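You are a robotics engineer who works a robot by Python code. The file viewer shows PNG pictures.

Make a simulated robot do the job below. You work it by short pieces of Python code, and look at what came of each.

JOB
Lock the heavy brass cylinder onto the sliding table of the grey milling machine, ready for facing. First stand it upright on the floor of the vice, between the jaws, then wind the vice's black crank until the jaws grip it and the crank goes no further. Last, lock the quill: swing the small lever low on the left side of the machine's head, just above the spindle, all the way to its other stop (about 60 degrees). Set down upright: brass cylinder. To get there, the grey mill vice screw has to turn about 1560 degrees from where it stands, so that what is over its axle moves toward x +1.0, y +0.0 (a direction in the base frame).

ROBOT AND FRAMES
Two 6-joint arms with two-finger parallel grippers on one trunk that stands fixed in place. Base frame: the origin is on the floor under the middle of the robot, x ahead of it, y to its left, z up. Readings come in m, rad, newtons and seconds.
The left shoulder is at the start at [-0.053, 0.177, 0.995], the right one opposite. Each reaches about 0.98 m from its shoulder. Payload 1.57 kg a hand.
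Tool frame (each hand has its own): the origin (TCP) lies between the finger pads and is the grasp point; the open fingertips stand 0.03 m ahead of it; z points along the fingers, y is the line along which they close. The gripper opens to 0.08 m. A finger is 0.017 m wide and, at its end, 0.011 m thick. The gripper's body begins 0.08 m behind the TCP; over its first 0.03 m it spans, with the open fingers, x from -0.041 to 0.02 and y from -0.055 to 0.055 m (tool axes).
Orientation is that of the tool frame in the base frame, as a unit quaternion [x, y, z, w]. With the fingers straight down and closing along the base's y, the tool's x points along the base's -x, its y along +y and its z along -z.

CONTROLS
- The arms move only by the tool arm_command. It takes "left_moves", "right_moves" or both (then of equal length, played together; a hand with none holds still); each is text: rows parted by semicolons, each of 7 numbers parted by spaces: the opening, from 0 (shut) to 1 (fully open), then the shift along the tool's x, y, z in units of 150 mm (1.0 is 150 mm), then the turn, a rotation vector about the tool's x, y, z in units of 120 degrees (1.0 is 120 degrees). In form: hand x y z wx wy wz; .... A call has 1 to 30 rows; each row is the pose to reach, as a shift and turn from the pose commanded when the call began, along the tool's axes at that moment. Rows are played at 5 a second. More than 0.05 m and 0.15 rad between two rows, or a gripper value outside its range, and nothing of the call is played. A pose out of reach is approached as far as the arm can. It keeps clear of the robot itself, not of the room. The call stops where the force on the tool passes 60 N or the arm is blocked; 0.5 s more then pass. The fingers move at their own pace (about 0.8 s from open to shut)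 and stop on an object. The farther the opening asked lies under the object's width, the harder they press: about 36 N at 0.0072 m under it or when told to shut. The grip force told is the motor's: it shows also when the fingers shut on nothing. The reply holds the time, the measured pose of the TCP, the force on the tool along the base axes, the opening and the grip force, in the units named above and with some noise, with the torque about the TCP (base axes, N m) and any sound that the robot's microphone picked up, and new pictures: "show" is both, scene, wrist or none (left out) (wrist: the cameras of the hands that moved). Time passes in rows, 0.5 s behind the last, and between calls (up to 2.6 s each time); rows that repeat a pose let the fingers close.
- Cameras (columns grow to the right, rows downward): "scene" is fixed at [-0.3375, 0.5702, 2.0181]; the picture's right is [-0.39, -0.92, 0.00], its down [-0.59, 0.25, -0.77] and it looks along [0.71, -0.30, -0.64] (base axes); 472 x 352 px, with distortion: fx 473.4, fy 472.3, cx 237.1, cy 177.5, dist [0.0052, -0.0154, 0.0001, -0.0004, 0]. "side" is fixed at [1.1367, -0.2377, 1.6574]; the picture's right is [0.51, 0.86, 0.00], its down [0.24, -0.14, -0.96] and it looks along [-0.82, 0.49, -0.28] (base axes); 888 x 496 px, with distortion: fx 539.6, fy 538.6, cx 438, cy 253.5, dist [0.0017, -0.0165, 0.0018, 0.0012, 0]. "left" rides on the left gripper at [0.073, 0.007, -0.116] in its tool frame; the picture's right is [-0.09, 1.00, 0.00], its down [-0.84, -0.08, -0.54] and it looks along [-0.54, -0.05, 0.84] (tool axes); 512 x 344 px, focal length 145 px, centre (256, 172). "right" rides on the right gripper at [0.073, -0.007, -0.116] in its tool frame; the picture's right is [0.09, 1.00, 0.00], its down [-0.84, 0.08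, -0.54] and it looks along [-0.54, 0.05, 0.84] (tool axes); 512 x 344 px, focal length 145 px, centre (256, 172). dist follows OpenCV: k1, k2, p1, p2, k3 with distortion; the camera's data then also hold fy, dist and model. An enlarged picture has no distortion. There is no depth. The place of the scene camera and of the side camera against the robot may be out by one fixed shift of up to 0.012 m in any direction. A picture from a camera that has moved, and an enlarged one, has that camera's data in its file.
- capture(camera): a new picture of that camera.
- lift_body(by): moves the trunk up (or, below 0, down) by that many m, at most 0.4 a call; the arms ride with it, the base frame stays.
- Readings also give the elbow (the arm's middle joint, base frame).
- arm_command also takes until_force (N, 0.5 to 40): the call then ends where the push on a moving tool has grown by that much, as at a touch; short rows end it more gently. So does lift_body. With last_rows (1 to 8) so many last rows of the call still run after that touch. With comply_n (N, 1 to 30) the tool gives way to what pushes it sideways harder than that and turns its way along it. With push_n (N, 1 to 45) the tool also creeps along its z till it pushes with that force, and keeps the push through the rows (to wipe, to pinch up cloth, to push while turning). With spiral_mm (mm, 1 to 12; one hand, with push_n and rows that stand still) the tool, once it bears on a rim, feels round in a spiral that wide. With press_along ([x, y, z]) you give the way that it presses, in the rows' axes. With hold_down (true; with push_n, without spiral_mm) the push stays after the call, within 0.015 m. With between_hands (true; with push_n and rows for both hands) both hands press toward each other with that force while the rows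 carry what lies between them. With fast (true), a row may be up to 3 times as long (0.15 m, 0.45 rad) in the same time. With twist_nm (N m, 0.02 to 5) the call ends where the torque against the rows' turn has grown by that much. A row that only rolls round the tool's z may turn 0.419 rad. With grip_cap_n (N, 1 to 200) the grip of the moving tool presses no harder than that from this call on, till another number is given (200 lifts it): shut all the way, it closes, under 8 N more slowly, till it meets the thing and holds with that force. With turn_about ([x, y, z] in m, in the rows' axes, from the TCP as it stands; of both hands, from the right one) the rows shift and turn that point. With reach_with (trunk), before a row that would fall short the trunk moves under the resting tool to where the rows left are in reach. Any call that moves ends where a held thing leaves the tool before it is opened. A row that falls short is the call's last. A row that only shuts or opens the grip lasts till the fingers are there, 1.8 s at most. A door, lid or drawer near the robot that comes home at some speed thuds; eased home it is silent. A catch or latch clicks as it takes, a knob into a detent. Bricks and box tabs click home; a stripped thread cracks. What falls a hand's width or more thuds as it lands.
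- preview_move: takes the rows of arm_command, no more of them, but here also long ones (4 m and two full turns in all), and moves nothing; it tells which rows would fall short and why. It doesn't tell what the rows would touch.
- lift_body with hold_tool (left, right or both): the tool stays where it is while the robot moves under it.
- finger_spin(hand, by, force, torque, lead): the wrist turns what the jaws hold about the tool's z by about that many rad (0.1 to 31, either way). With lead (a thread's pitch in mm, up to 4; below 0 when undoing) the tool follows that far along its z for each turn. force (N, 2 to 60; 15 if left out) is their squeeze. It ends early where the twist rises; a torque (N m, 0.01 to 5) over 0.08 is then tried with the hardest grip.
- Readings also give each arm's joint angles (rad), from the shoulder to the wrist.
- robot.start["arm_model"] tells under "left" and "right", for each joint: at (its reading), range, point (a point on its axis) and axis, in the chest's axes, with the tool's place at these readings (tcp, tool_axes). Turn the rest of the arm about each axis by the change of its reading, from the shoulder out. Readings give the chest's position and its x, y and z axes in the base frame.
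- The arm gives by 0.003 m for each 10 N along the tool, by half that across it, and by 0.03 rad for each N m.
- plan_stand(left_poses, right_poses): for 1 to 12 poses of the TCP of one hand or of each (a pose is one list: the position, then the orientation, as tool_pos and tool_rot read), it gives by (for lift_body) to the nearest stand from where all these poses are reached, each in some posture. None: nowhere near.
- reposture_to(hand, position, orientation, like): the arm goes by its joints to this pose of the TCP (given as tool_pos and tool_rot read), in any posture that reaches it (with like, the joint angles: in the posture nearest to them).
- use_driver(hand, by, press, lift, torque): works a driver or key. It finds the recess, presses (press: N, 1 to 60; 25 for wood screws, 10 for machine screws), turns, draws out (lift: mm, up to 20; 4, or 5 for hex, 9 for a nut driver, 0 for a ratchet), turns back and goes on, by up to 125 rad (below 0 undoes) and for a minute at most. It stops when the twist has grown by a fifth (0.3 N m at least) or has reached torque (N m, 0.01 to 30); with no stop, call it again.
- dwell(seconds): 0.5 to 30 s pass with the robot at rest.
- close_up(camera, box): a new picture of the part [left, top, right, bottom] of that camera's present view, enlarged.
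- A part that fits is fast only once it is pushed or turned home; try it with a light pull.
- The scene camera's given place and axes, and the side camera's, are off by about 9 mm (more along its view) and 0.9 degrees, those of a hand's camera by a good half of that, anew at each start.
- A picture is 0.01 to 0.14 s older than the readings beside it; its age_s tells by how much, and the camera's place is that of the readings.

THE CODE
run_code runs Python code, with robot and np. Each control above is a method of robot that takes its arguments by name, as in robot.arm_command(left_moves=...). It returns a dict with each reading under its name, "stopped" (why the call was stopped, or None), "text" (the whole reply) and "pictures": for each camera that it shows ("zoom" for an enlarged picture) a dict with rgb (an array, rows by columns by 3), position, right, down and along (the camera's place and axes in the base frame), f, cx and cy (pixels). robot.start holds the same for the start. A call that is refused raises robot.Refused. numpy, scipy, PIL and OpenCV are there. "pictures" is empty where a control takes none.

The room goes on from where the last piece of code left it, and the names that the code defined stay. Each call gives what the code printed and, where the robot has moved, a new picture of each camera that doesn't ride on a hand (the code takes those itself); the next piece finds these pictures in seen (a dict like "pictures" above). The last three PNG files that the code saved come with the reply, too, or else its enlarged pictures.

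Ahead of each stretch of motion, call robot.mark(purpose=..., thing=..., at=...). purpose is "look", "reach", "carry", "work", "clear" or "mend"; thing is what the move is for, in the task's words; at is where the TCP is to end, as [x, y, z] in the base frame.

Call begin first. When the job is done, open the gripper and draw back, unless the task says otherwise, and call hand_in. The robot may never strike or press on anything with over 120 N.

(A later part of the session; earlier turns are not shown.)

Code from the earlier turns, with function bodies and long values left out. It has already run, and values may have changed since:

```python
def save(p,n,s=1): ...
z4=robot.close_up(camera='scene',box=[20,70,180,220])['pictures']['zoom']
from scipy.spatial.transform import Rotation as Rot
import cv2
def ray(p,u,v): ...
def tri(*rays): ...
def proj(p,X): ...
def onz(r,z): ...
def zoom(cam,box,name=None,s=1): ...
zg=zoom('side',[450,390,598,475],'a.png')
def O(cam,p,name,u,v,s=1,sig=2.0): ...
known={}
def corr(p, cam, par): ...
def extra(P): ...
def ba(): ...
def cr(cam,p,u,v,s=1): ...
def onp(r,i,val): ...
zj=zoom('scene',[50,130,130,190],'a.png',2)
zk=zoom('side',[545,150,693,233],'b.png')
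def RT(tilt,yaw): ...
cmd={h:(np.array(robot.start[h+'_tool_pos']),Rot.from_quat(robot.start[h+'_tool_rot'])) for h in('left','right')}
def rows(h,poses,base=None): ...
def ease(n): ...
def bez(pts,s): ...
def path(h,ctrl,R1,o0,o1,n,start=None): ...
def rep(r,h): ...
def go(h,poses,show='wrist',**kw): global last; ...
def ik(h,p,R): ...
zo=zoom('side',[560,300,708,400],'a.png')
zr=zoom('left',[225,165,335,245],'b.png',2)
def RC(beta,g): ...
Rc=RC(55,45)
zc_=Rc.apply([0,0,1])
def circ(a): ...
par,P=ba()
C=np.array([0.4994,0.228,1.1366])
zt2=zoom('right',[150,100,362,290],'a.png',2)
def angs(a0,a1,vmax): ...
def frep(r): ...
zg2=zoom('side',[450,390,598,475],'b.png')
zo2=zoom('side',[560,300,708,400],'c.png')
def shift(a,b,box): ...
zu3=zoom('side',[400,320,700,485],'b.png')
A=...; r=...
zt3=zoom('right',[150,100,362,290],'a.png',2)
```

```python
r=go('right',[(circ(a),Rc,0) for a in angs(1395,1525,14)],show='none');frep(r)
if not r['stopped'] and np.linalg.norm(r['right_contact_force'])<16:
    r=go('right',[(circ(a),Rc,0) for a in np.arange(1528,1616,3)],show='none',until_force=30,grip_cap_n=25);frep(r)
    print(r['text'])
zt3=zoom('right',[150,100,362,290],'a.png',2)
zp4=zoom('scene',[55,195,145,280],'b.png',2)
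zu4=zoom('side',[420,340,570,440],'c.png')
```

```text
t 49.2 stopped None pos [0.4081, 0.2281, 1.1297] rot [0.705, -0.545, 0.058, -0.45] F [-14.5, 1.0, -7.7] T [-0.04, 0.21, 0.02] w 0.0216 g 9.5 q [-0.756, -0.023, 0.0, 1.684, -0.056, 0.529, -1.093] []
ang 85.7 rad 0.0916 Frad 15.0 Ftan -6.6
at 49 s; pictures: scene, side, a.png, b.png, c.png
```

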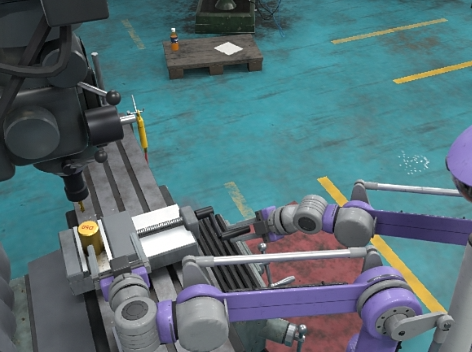

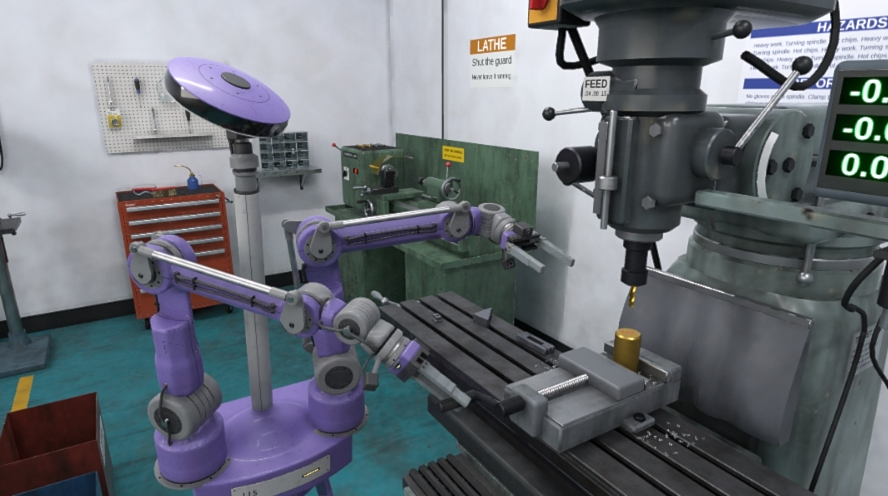

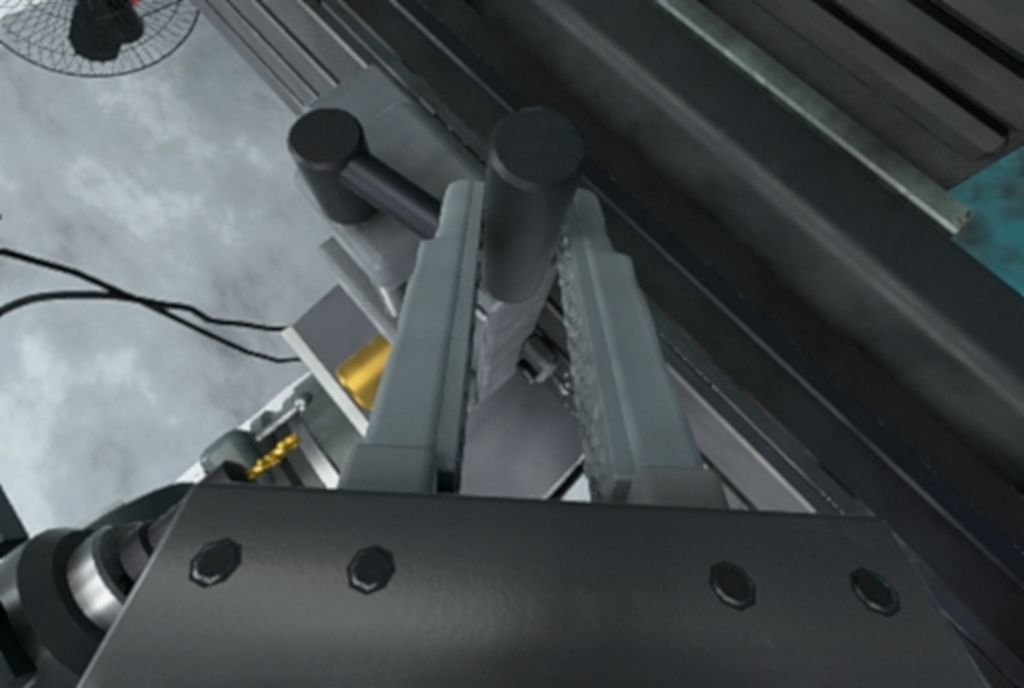

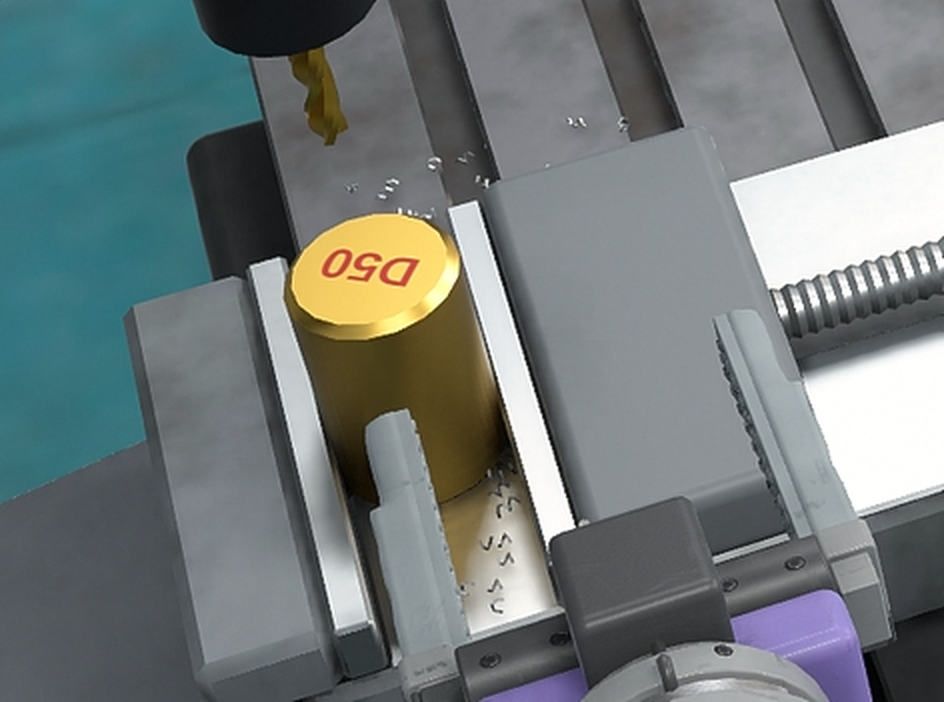

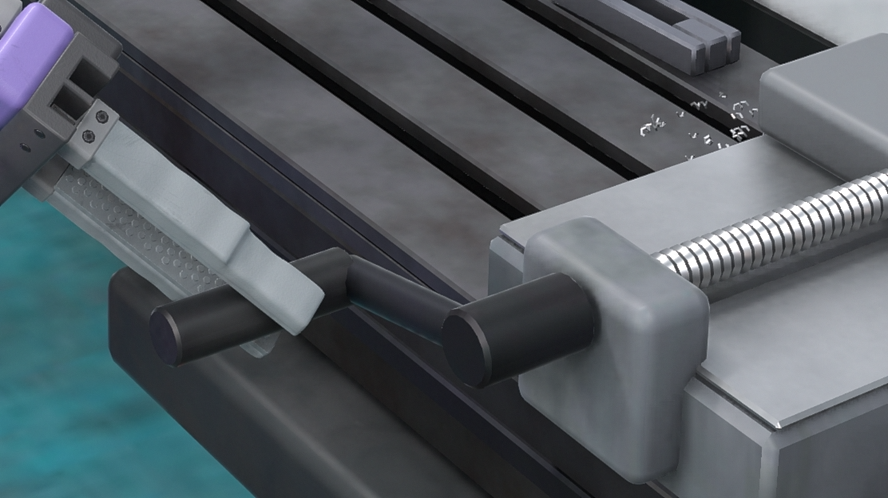

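```python
def crank_ang(z,u,v):
    p=onp(cr('side',z,u,v),1,0.196)-C;return np.degrees(np.arctan2(-p[0],-p[2]))%360,np.hypot(p[0],p[2])
print(crank_ang(zu4,164,336))
r=go('right',[(circ(a),Rc,0) for a in np.arange(1528,1616,3)],show='none',until_force=30,grip_cap_n=25);frep(r)
print(r['text'])
zt3=zoom('right',[150,100,362,290],'a.png',2)
zp5=zoom('scene',[55,195,145,280],'b.png',2)
zu5=zoom('side',[420,340,570,440],'c.png')
```

```text
(np.float64(78.75249198561164), np.float64(0.08455486194118078))
t 55.0 stopped stopped in row 27 (right hand): the force on the tool changed by as much as was asked; the commanded pose now lies on the row's line, as far along as the tool got pos [0.4559, 0.2298, 1.2159] rot [0.705, -0.544, 0.053, -0.452] F [-5.0, 3.2, 6.0] T [0.07, 0.13, 0.15] w 0.0216 g 21.8 q [-0.693, 0.063, 0.0, 1.391, 0.075, 0.527, -1.232] []
ang 151.3 rad 0.0904 Frad 7.7 Ftan -1.5
time: 55.0
left_tool_pos: [0.3083, 0.5403, 1.3101]
left_tool_rot: [0.002, 0.778, 0.001, 0.628]
left_contact_force: [-0.5, 0.0, -0.6]
left_torque: [0.05, -0.02, 0.01]
left_width: 0.0733
left_grasp_force: 0.1
left_joint angles: [1.311, -0.112, 0.0, 1.457, 1.496, 1.314, -1.557]
left_elbow: [-0.0138, 0.1414, 1.3354]
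right_tool_pos: [0.4559, 0.2298, 1.2159]
right_tool_rot: [0.705, -0.544, 0.053, -0.452]
right_contact_force: [-5.0, 3.2, 6.0]
right_torque: [0.07, 0.13, 0.15]
right_width: 0.0216
right_grasp_force: 21.8
right_joint angles: [-0.693, 0.063, 0.0, 1.391, 0.075, 0.527, -1.232]
right_elbow: [0.0124, -0.1642, 1.3317]
right joints allow a turn about the tool's z of: [4.189, -1.745]
trunk travel left (down, up): [-0.277, 0.05]
chest position: [-0.0829, 0.0004, 0.9987]
chest axes: [[0.9904, -0.0001, -0.1382], [0.0, 1.0, -0.0004], [0.1382, 0.0004, 0.9904]]
stopped in row 27 (right hand): the force on the tool changed by as much as was asked; the commanded pose now lies on the row's line, as far along as the tool got
at 55 s; pictures: scene, side, a.png, b.png, c.png
```

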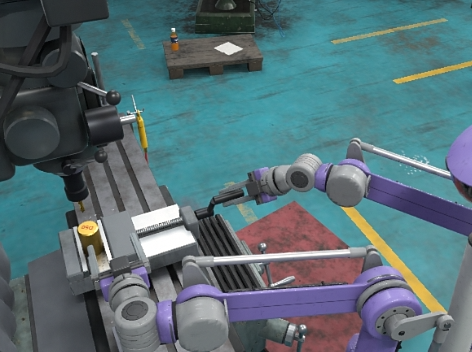

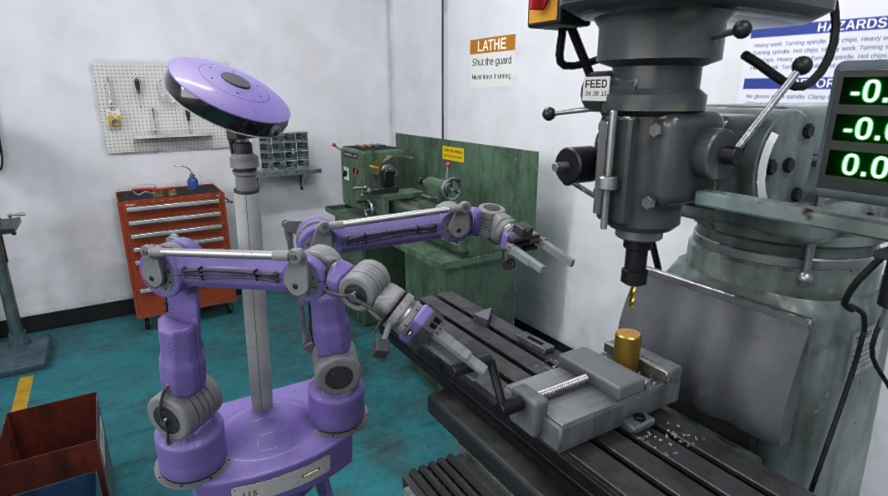

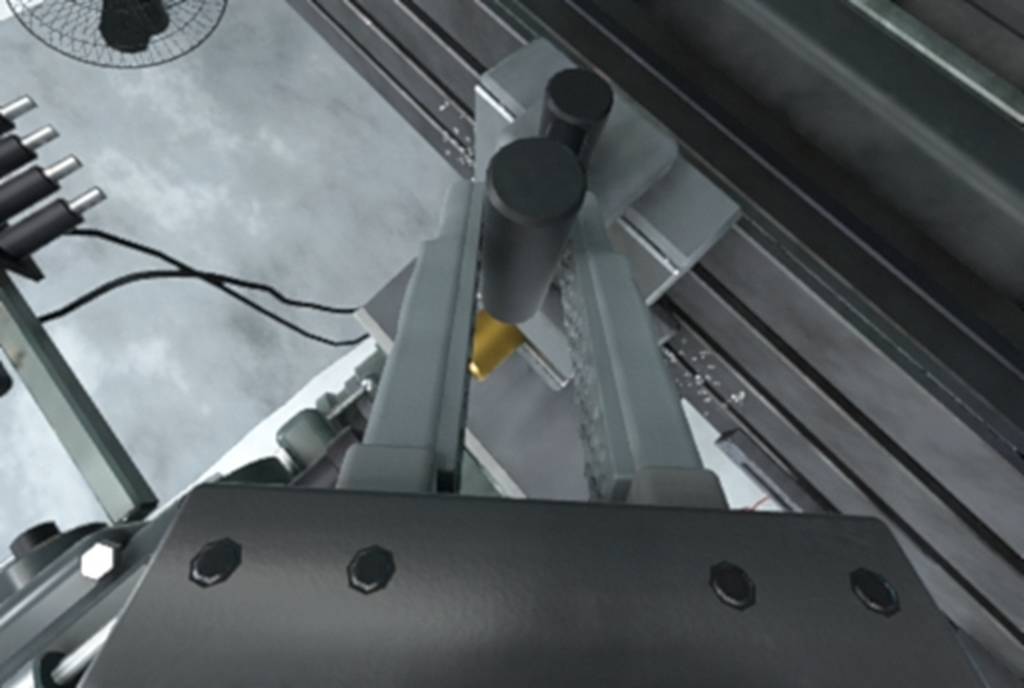

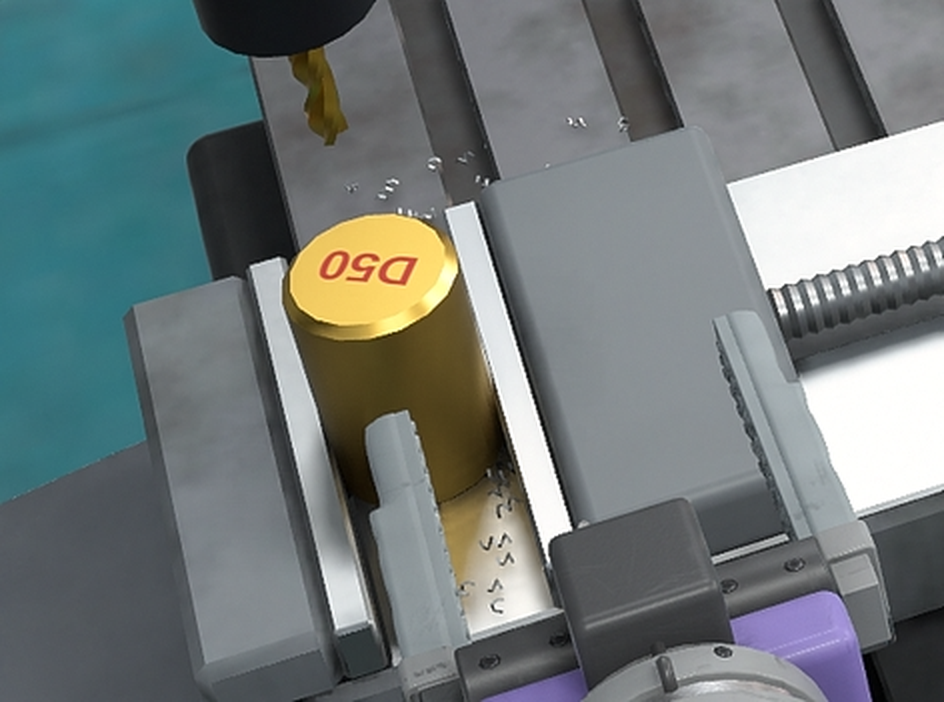

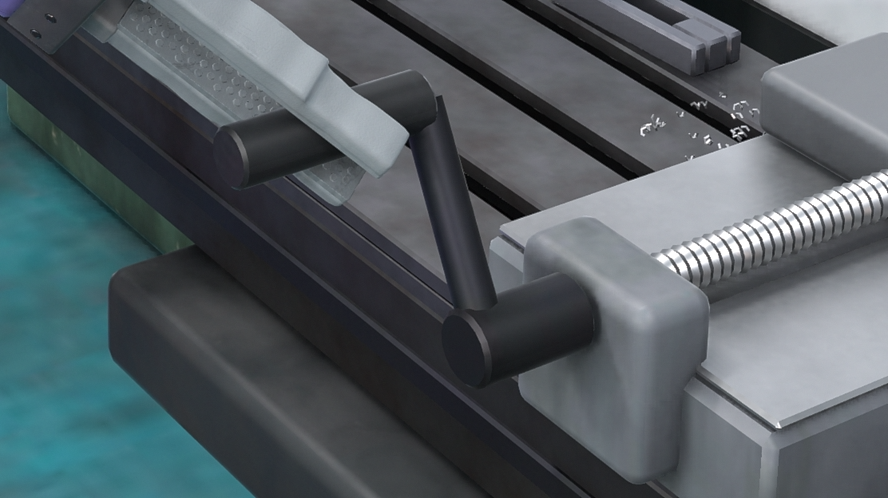

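```python
print(crank_ang(zu5,229,158))
cmd['right']=(C+(circ(151.3)-C)*0.0865/0.085,Rc)
r=go('right',[(circ(a),Rc,0) for a in np.arange(154,182,2.5)],show='none',until_force=40,grip_cap_n=32);frep(r)
zt3=zoom('right',[150,100,362,290],'a.png',2)
zs6=zoom('left',[225,0,325,95],'b.png',2)
zu6=zoom('side',[420,340,570,440],'c.png')
```

```text
(np.float64(151.38837665405), np.float64(0.08518240700914888))
t 56.6 stopped stopped in row 6 (right hand): the force on the tool changed by as much as was asked; the commanded pose now lies on the row's line, as far along as the tool got pos [0.4558, 0.2278, 1.2145] rot [0.706, -0.545, 0.052, -0.45] F [-8.2, 1.3, 1.2] T [0.03, 0.25, 0.06] w 0.0216 g 28.7 q [-0.693, 0.068, 0.0, 1.386, 0.073, 0.532, -1.229] []
ang 150.8 rad 0.0893 Frad 5.1 Ftan -6.6
at 57 s; pictures: scene, side, a.png, b.png, c.png
```

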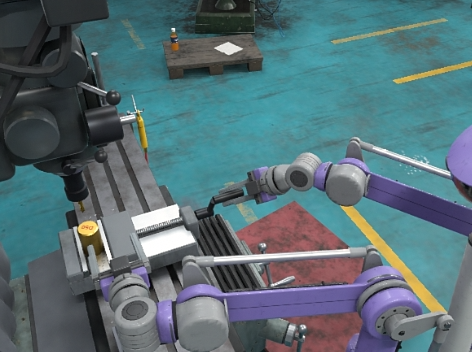

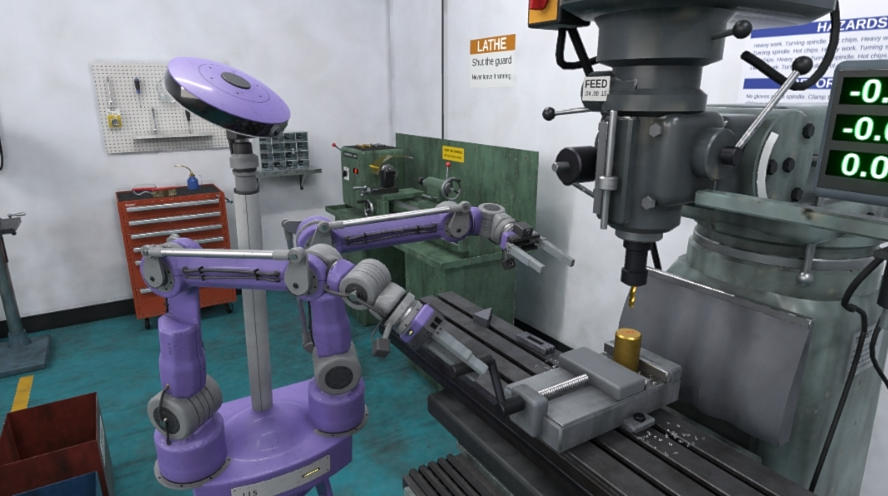

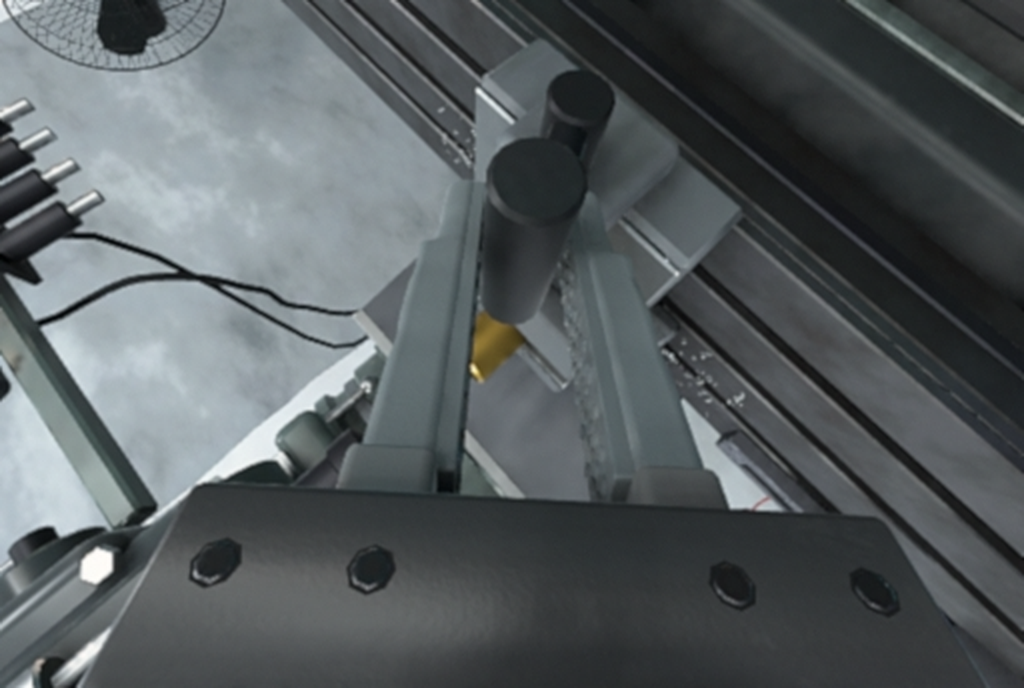

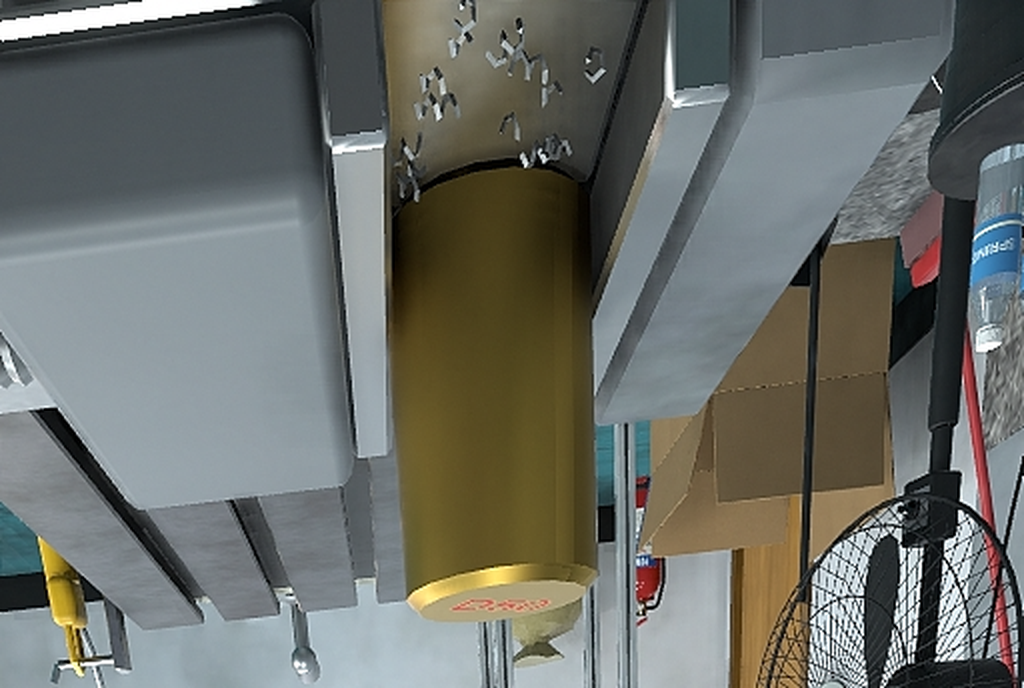

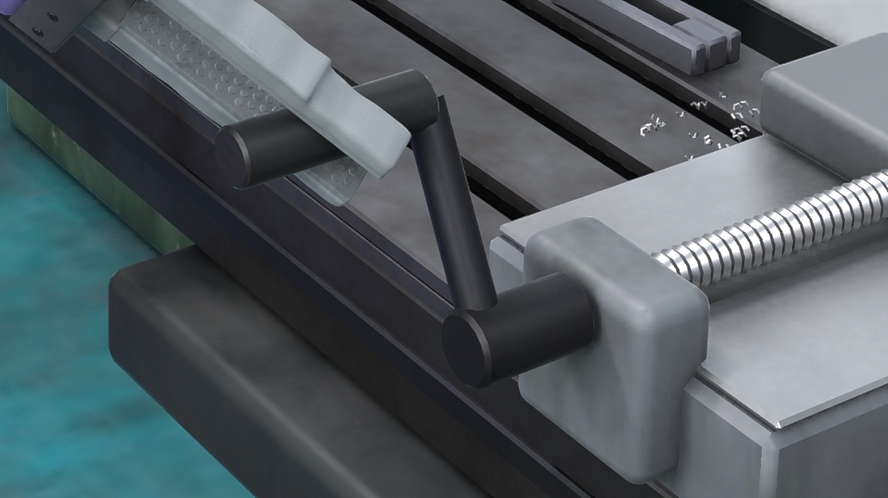

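```python
p0=C+(circ(151.3)-C)*0.087/0.085;cmd['right']=(p0,Rc)
pe=np.array([0.42,0.11,1.26])
ps=[(p0,Rc,0.65)]+path('right',[p0-0.07*zc_,pe],Rc,0.65,0.9,9)
pv=robot.preview_move(right_moves=rows('right',ps))['text'];print(pv)
if pv.startswith('every'):
    robot.mark(purpose='clear',thing="vice's black crank",at=pe.tolist())
    r=go('right',ps)
    R2=r['pictures']['right'];save(R2,'r.png',2)
    zu7=zoom('side',[420,340,570,440],'c.png')
qh=P['qh']
# lever rod: plane from the left camera, cut with the scene ray of the ball
o,d1=cr('left',zr,519,468,2);_,d2=cr('left',zr,425,612,2);n=np.cross(d1,d2)
for nm,(u,v) in dict(ball=(598,308),root=(255,425),mid=(500,343)).items():
    ob,db=cr('scene',zj,u,v,2);X=ob+db*((o-ob)@n)/(db@n);print(nm,X,X-qh,np.hypot(*(X-qh)[1:]),np.degrees(np.arctan2((X-qh)[2],-(X-qh)[1])))
```

```text
every row is in reach
t 60.3 stopped None pos [0.4224, 0.109, 1.2631] rot [0.704, -0.541, 0.061, -0.455] F [0.0, -0.1, -0.1] T [-0.01, -0.01, 0.02] w 0.0725 g 0.0 q [-0.504, -0.201, 0.0, 1.237, 0.365, 0.555, -1.583] []
ball [0.3689 0.5215 1.4946] [-0.0443 -0.0602  0.0461] 0.07581975984198383 37.47927639153876
root [0.4178 0.5763 1.4523] [ 0.0046 -0.0054  0.0038] 0.006642523494632967 35.1901353965458
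mid [0.3823 0.5367 1.4827] [-0.031  -0.045   0.0343] 0.05658064702388678 37.26961820850911
at 60 s; pictures: scene, side, r.png, c.png
```

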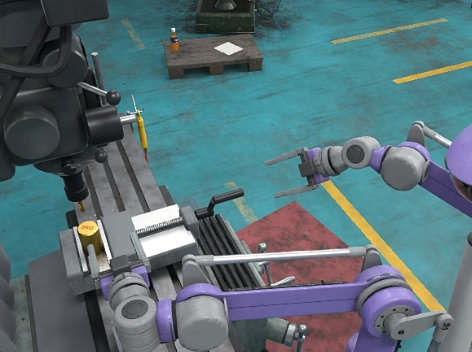

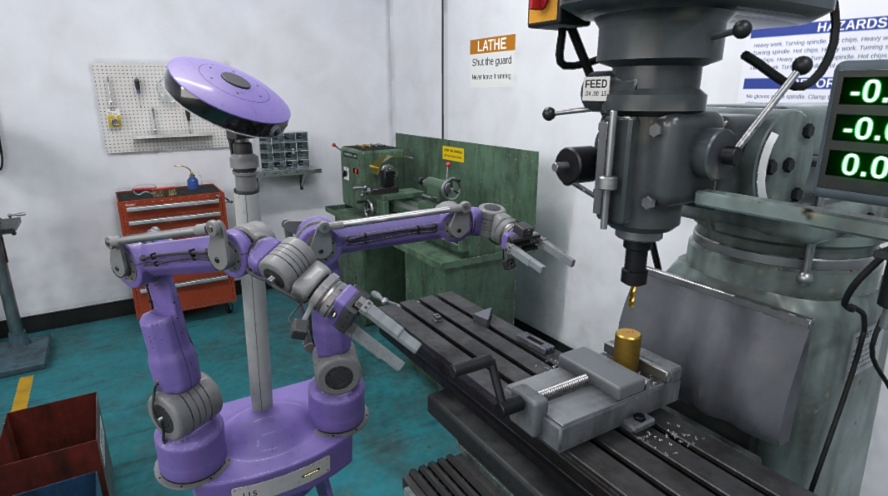

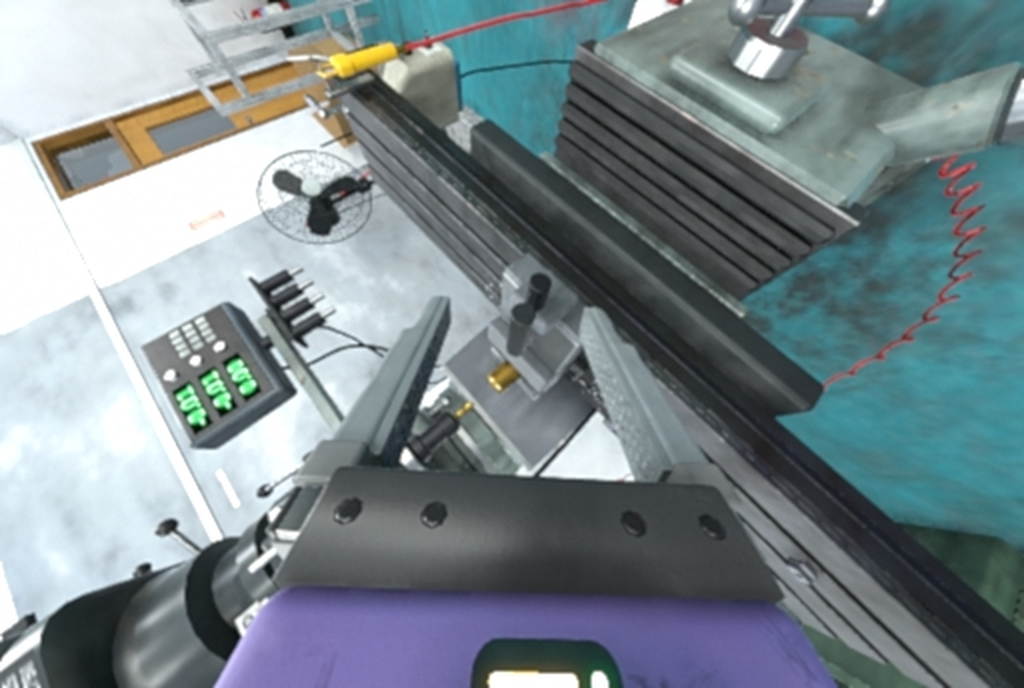

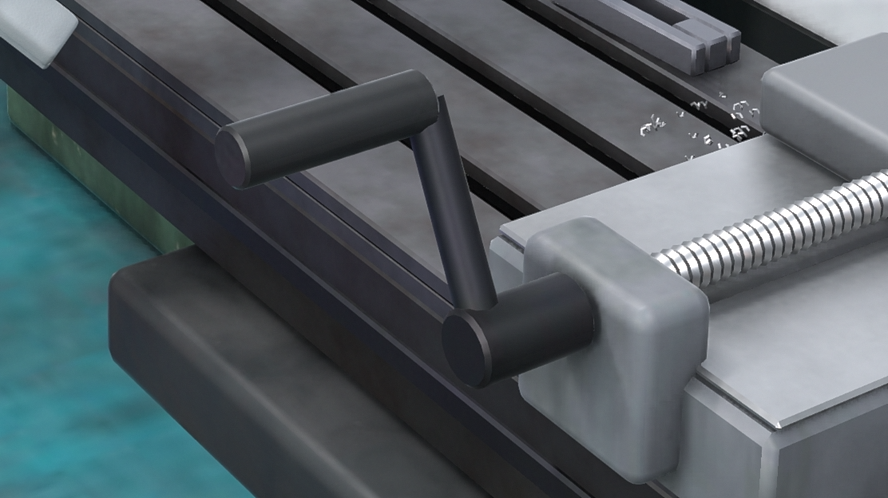

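```python
print(tri(cr('scene',zj,598,308,2),cr('side',zk,134,177)))
def RQ(roll,tilt=0): return Rot.from_rotvec([np.radians(roll),0,0])*RT(tilt,0)
def ballp(th,rad=0.0758): th=np.radians(th);return np.array([0.369,qh[1]-rad*np.cos(th),qh[2]+rad*np.sin(th)])
def lev(th):
    R=Rot.from_rotvec([0,np.radians(6),0])*RQ(28+(37.5-th)*48/60)
    return ballp(th)-0.020*R.apply([0,0,1]),R
for th in (37.5,10,-22.5,-28): print(th,lev(th)[0],ik('left',*lev(th)))
pg,Rq=lev(37.5);preq=pg-0.045*Rq.apply([0,0,1])
ps=path('left',[[0.29,0.525,1.45],preq],Rq,0.92,0.55,11)
print(robot.preview_move(left_moves=rows('left',ps+[(*lev(th),0.55) for th in (37.5,25,10,-5,-22.5,-28)]))['text'])
```

```text
(array([0.3668, 0.5214, 1.4958]), [0.0003943958498028676, 0.00039439584980260293])
37.5 [0.3491 0.5216 1.4967] (array([ 1.27,  0.05,  0.88, -1.61,  1.27,  2.07]), array([0.13 , 0.522, 1.52 ]))
10 [0.3491 0.5071 1.4637] (array([ 1.24, -0.06,  1.01, -1.61,  1.24,  2.46]), array([0.13 , 0.507, 1.487]))
-22.5 [0.3491 0.5117 1.4216] (array([ 1.23, -0.1 ,  1.15, -1.61,  1.23,  2.91]), array([0.13 , 0.512, 1.445]))
-28 [0.3491 0.5148 1.415 ] (array([ 1.23, -0.1 ,  1.18, -1.61,  1.23,  2.99]), array([0.13 , 0.515, 1.438]))
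every row is in reach
at 60 s; pictures: scene, side
```

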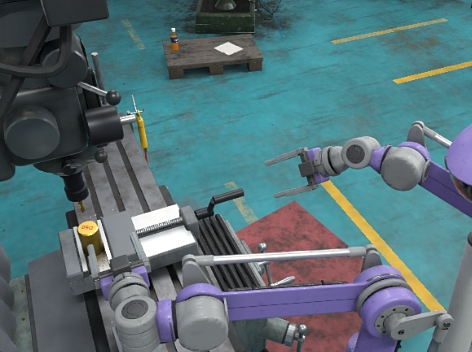

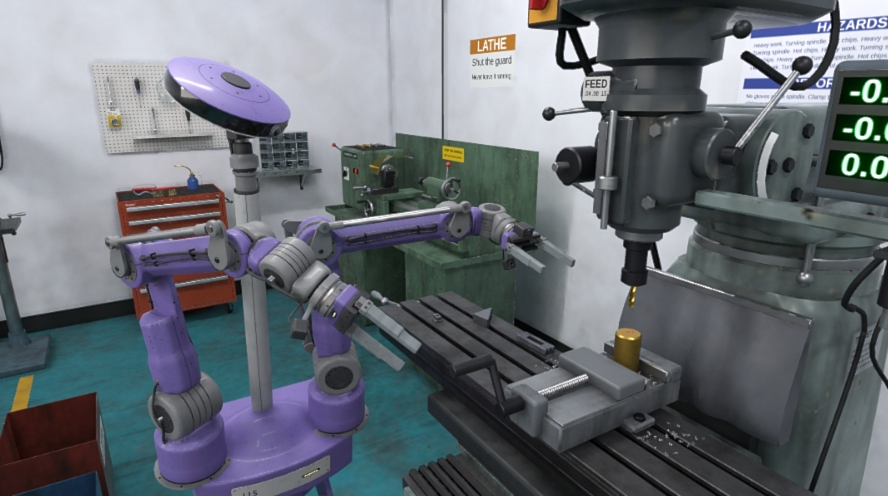

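```python
def lev(th):
    R=Rot.from_rotvec([0,np.radians(6),0])*RQ(27+(37.5-th)*45/60)
    return ballp(th)-0.020*R.apply([0,0,1]),R
pg,Rq=lev(37.5);preq=pg-0.045*Rq.apply([0,0,1])
ps=path('left',[[0.29,0.525,1.45],preq],Rq,0.92,0.55,11)
robot.mark(purpose='reach',thing='quill lock lever',at=pg.tolist())
r=go('left',ps)
L4=r['pictures']['left'];save(L4,'l.png',2)
zv=zoom('left',[186,90,326,200],'a.png',2)
zw=zoom('scene',[50,120,150,200],'b.png',2)
```

```text
t 63.1 stopped None pos [0.3037, 0.522, 1.5002] rot [0.176, 0.723, 0.159, 0.649] F [0.6, -0.5, -0.2] T [0.02, -0.01, 0.04] w 0.0431 g 0.0 q [1.386, 0.014, 0.0, 0.881, 1.604, 1.382, -2.056] []
at 63 s; pictures: scene, side, l.png, a.png, b.png
```

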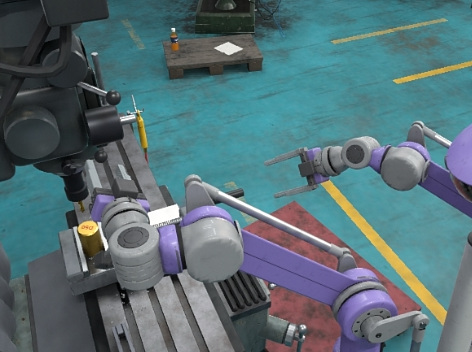

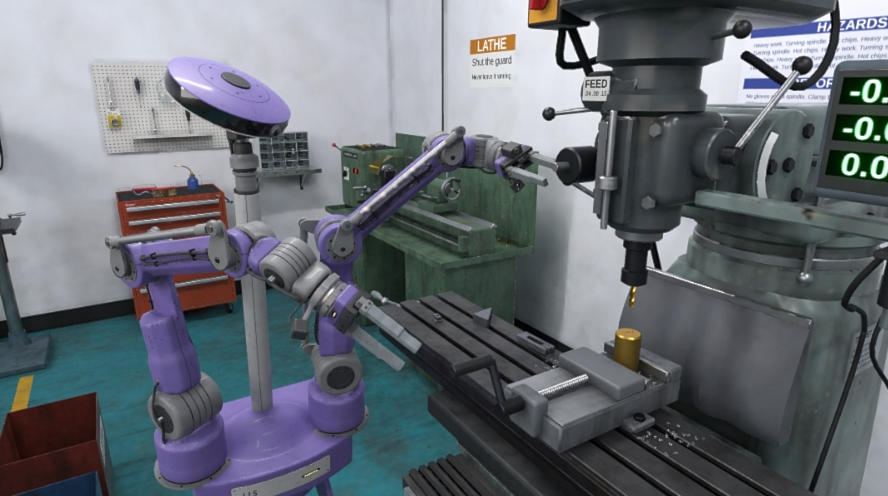

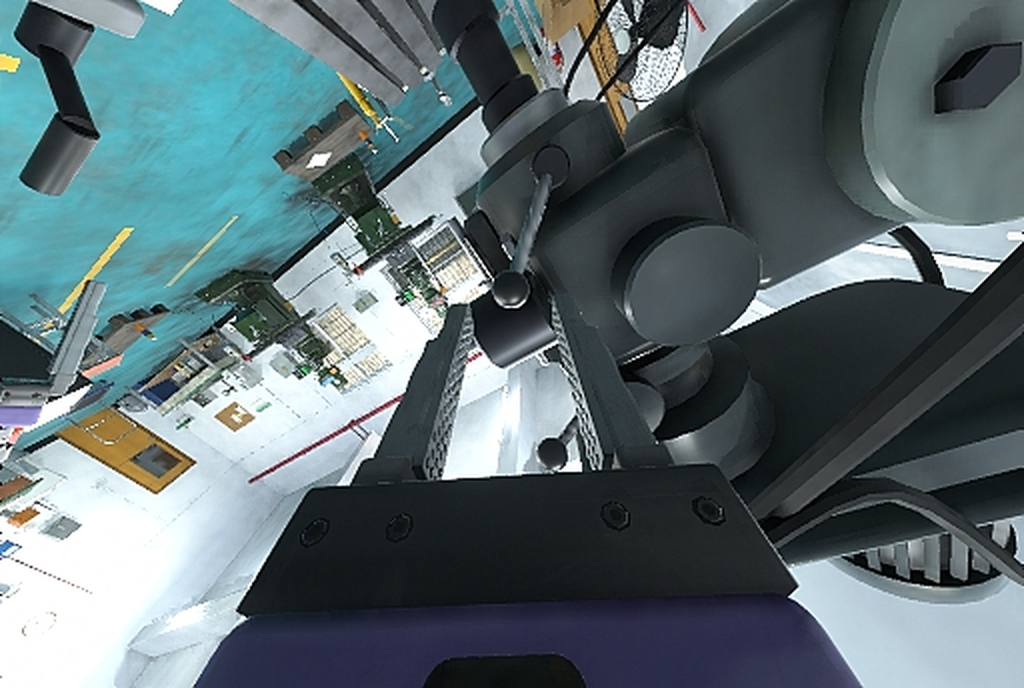

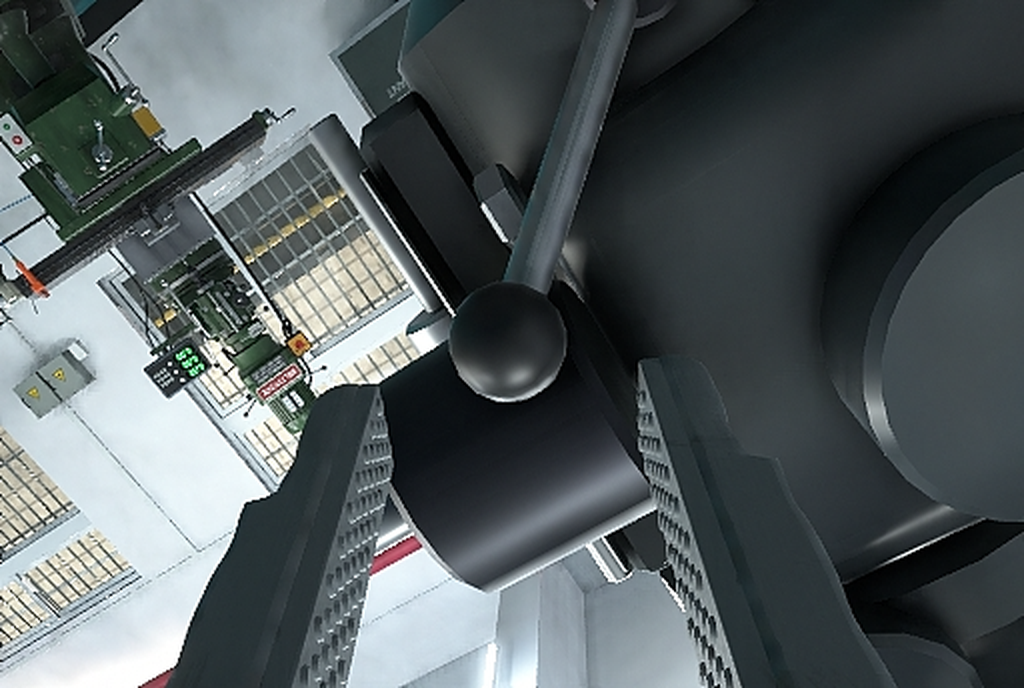

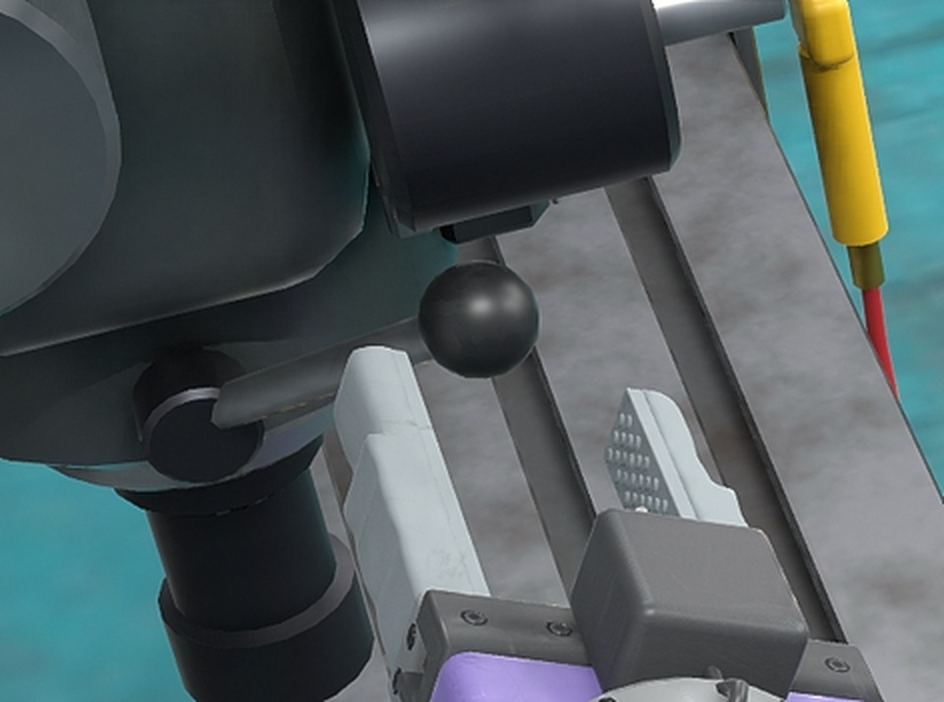

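```python
Rm=Rot.from_quat(r['left_tool_rot']);pm=np.array(r['left_tool_pos'])
for sx in(1,-1):
  for sy in (1,-1):
    X=pm+Rm.apply([sx*.0085,sy*.0216,.03]);known['Q%d%d'%(sx,sy)]=X
    print(sx,sy,(proj(corr(zv,'left',par),X)+.5)*2-.5,(proj(corr(zw,'scene',par),X)+.5)*2-.5)
B,e=tri(cr('scene',zw,479,319,2),cr('left',zv,508,341,2));print(B,e,Rm.inv().apply(B-pm))
print(tri(cr('scene',zj,230,468,2),cr('left',L4,551,166,2)))
print('boss',tri(cr('scene',z4,158,320,2),cr('left',L4,693,284,2)))
print('ball r',59/2/zv['f']*((B-zv['position'])@zv['along']))
```

```text
1 1 [625.4744 349.9096] [390.9442 428.2268]
1 -1 [373.2782 373.2652] [600.3267 460.6765]
-1 1 [628.1139 438.507 ] [413.8437 355.275 ]
-1 -1 [389.822  459.5884] [624.1552 389.9401]
[0.3681 0.5218 1.4952] [0.00020069967104280085, 0.00020069967104269573] [-0.0018  0.0006  0.0646]
(array([0.4138, 0.5818, 1.448 ]), [2.5853373992805442e-05, 2.585337399278376e-05])
boss (array([0.3779, 0.6232, 1.5581]), [0.0008826986302116792, 0.0008826986302115704])
ball r 0.012334454995622886
at 63 s; pictures: none, as the robot has not moved
```

```python
qh=np.array([0.4135,0.5812,1.448]);TH0=38.0
def ballp(th,rad=0.0762): th=np.radians(th);return np.array([0.368,qh[1]-rad*np.cos(th),qh[2]+rad*np.sin(th)])
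def lev(th):
    R=Rot.from_rotvec([0,np.radians(6),0])*RQ(27+(TH0-th)*45/60)
    return ballp(th)-0.017*R.apply([0,0,1]),R
pg,Rq=lev(TH0)
r=go('left',path('left',[pg],Rq,0.55,0.48,5)+[(pg,Rq,0)],grip_cap_n=25)
zv2=zoom('left',[176,70,336,210],'a.png',2)
zw2=zoom('scene',[50,120,150,200],'b.png',2)
```

```text
t 65.6 stopped None pos [0.3505, 0.5202, 1.4968] rot [0.176, 0.723, 0.159, 0.648] F [0.7, -0.4, 1.0] T [0.01, -0.01, 0.0] w 0.0241 g 20.9 q [1.258, 0.052, 0.0, 0.876, 1.602, 1.258, -2.059] []
at 66 s; pictures: scene, side, a.png, b.png
```

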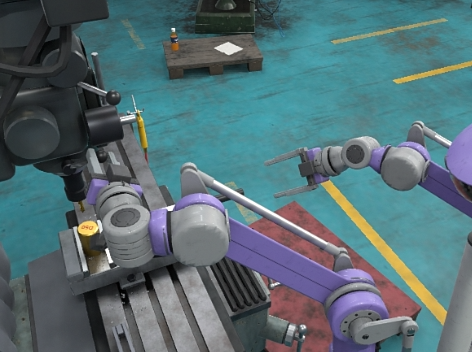

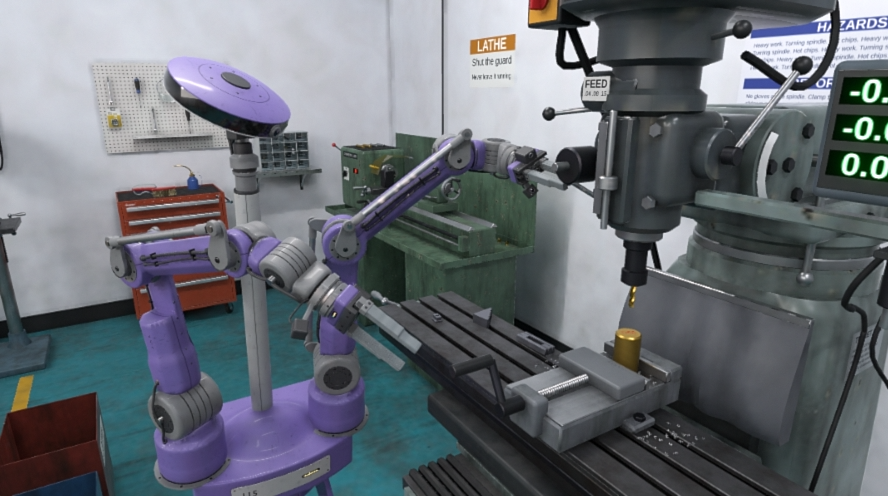

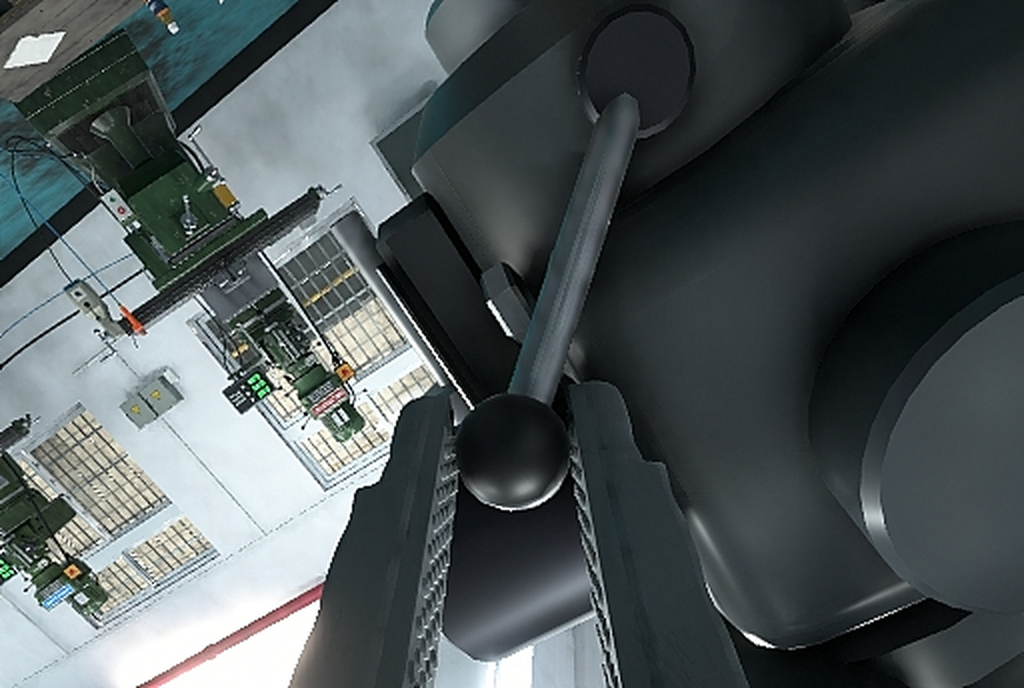

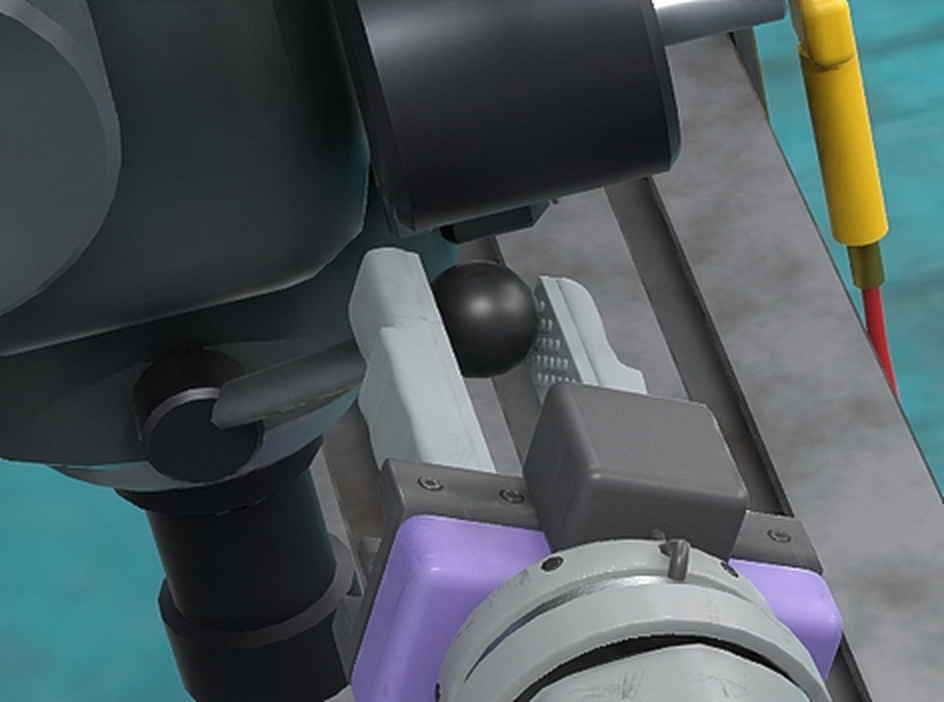

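```python
def lev(th):
    R=Rot.from_rotvec([0,np.radians(6),0])*RQ(min(76,27+(TH0-th)*45/60))
    return ballp(th)-0.017*R.apply([0,0,1]),R
def lrep(r):
    R=Rot.from_quat(r['left_tool_rot']);b=np.array(r['left_tool_pos'])+0.017*R.apply([0,0,1])-qh
    th=np.arctan2(b[2],-b[1]);F=np.array(r['left_contact_force'])
    print('th %.1f rad %.4f Frad %.1f Fres %.1f'%(np.degrees(th),np.hypot(b[1],b[2]),F@[0,-np.cos(th),np.sin(th)],F@[0,np.sin(th),np.cos(th)]))
TH=np.arange(35,-36,-3.5);print(TH)
robot.mark(purpose='work',thing='quill lock lever',at=lev(-22)[0].tolist())
r=go('left',[(*lev(t),0) for t in TH],until_force=20);lrep(r);print(r['text'][-300:])
zv3=zoom('left',[176,70,336,210],'a.png',2)
zw3=zoom('side',[520,150,668,250],'b.png')
```

```text
[ 35.   31.5  28.   24.5  21.   17.5  14.   10.5   7.    3.5   0.   -3.5
  -7.  -10.5 -14.  -17.5 -21.  -24.5 -28.  -31.5 -35. ]
t 70.2 stopped stopped in row 21 (left hand): the force on the tool changed by as much as was asked; the commanded pose now lies on the row's line, as far along as the tool got pos [0.3512, 0.5086, 1.4211] rot [0.458, 0.575, 0.418, 0.534] F [-0.8, -2.3, 3.5] T [0.23, -0.19, -0.11] w 0.0242 g 18.6 q [1.223, -0.103, 0.0, 1.171, 1.634, 1.232, -2.929] [('heard', 'click')]
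th -21.2 rad 0.0780 Frad 0.9 Fres 4.1
t position: [-0.0829, -0.0011, 0.9994]
chest axes: [[0.9903, 0.0001, -0.1393], [0.0, 1.0, 0.0008], [0.1393, -0.0008, 0.9903]]
heard: click
stopped in row 21 (left hand): the force on the tool changed by as much as was asked; the commanded pose now lies on the row's line, as far along as the tool got
at 70 s; pictures: scene, side, a.png, b.png
```

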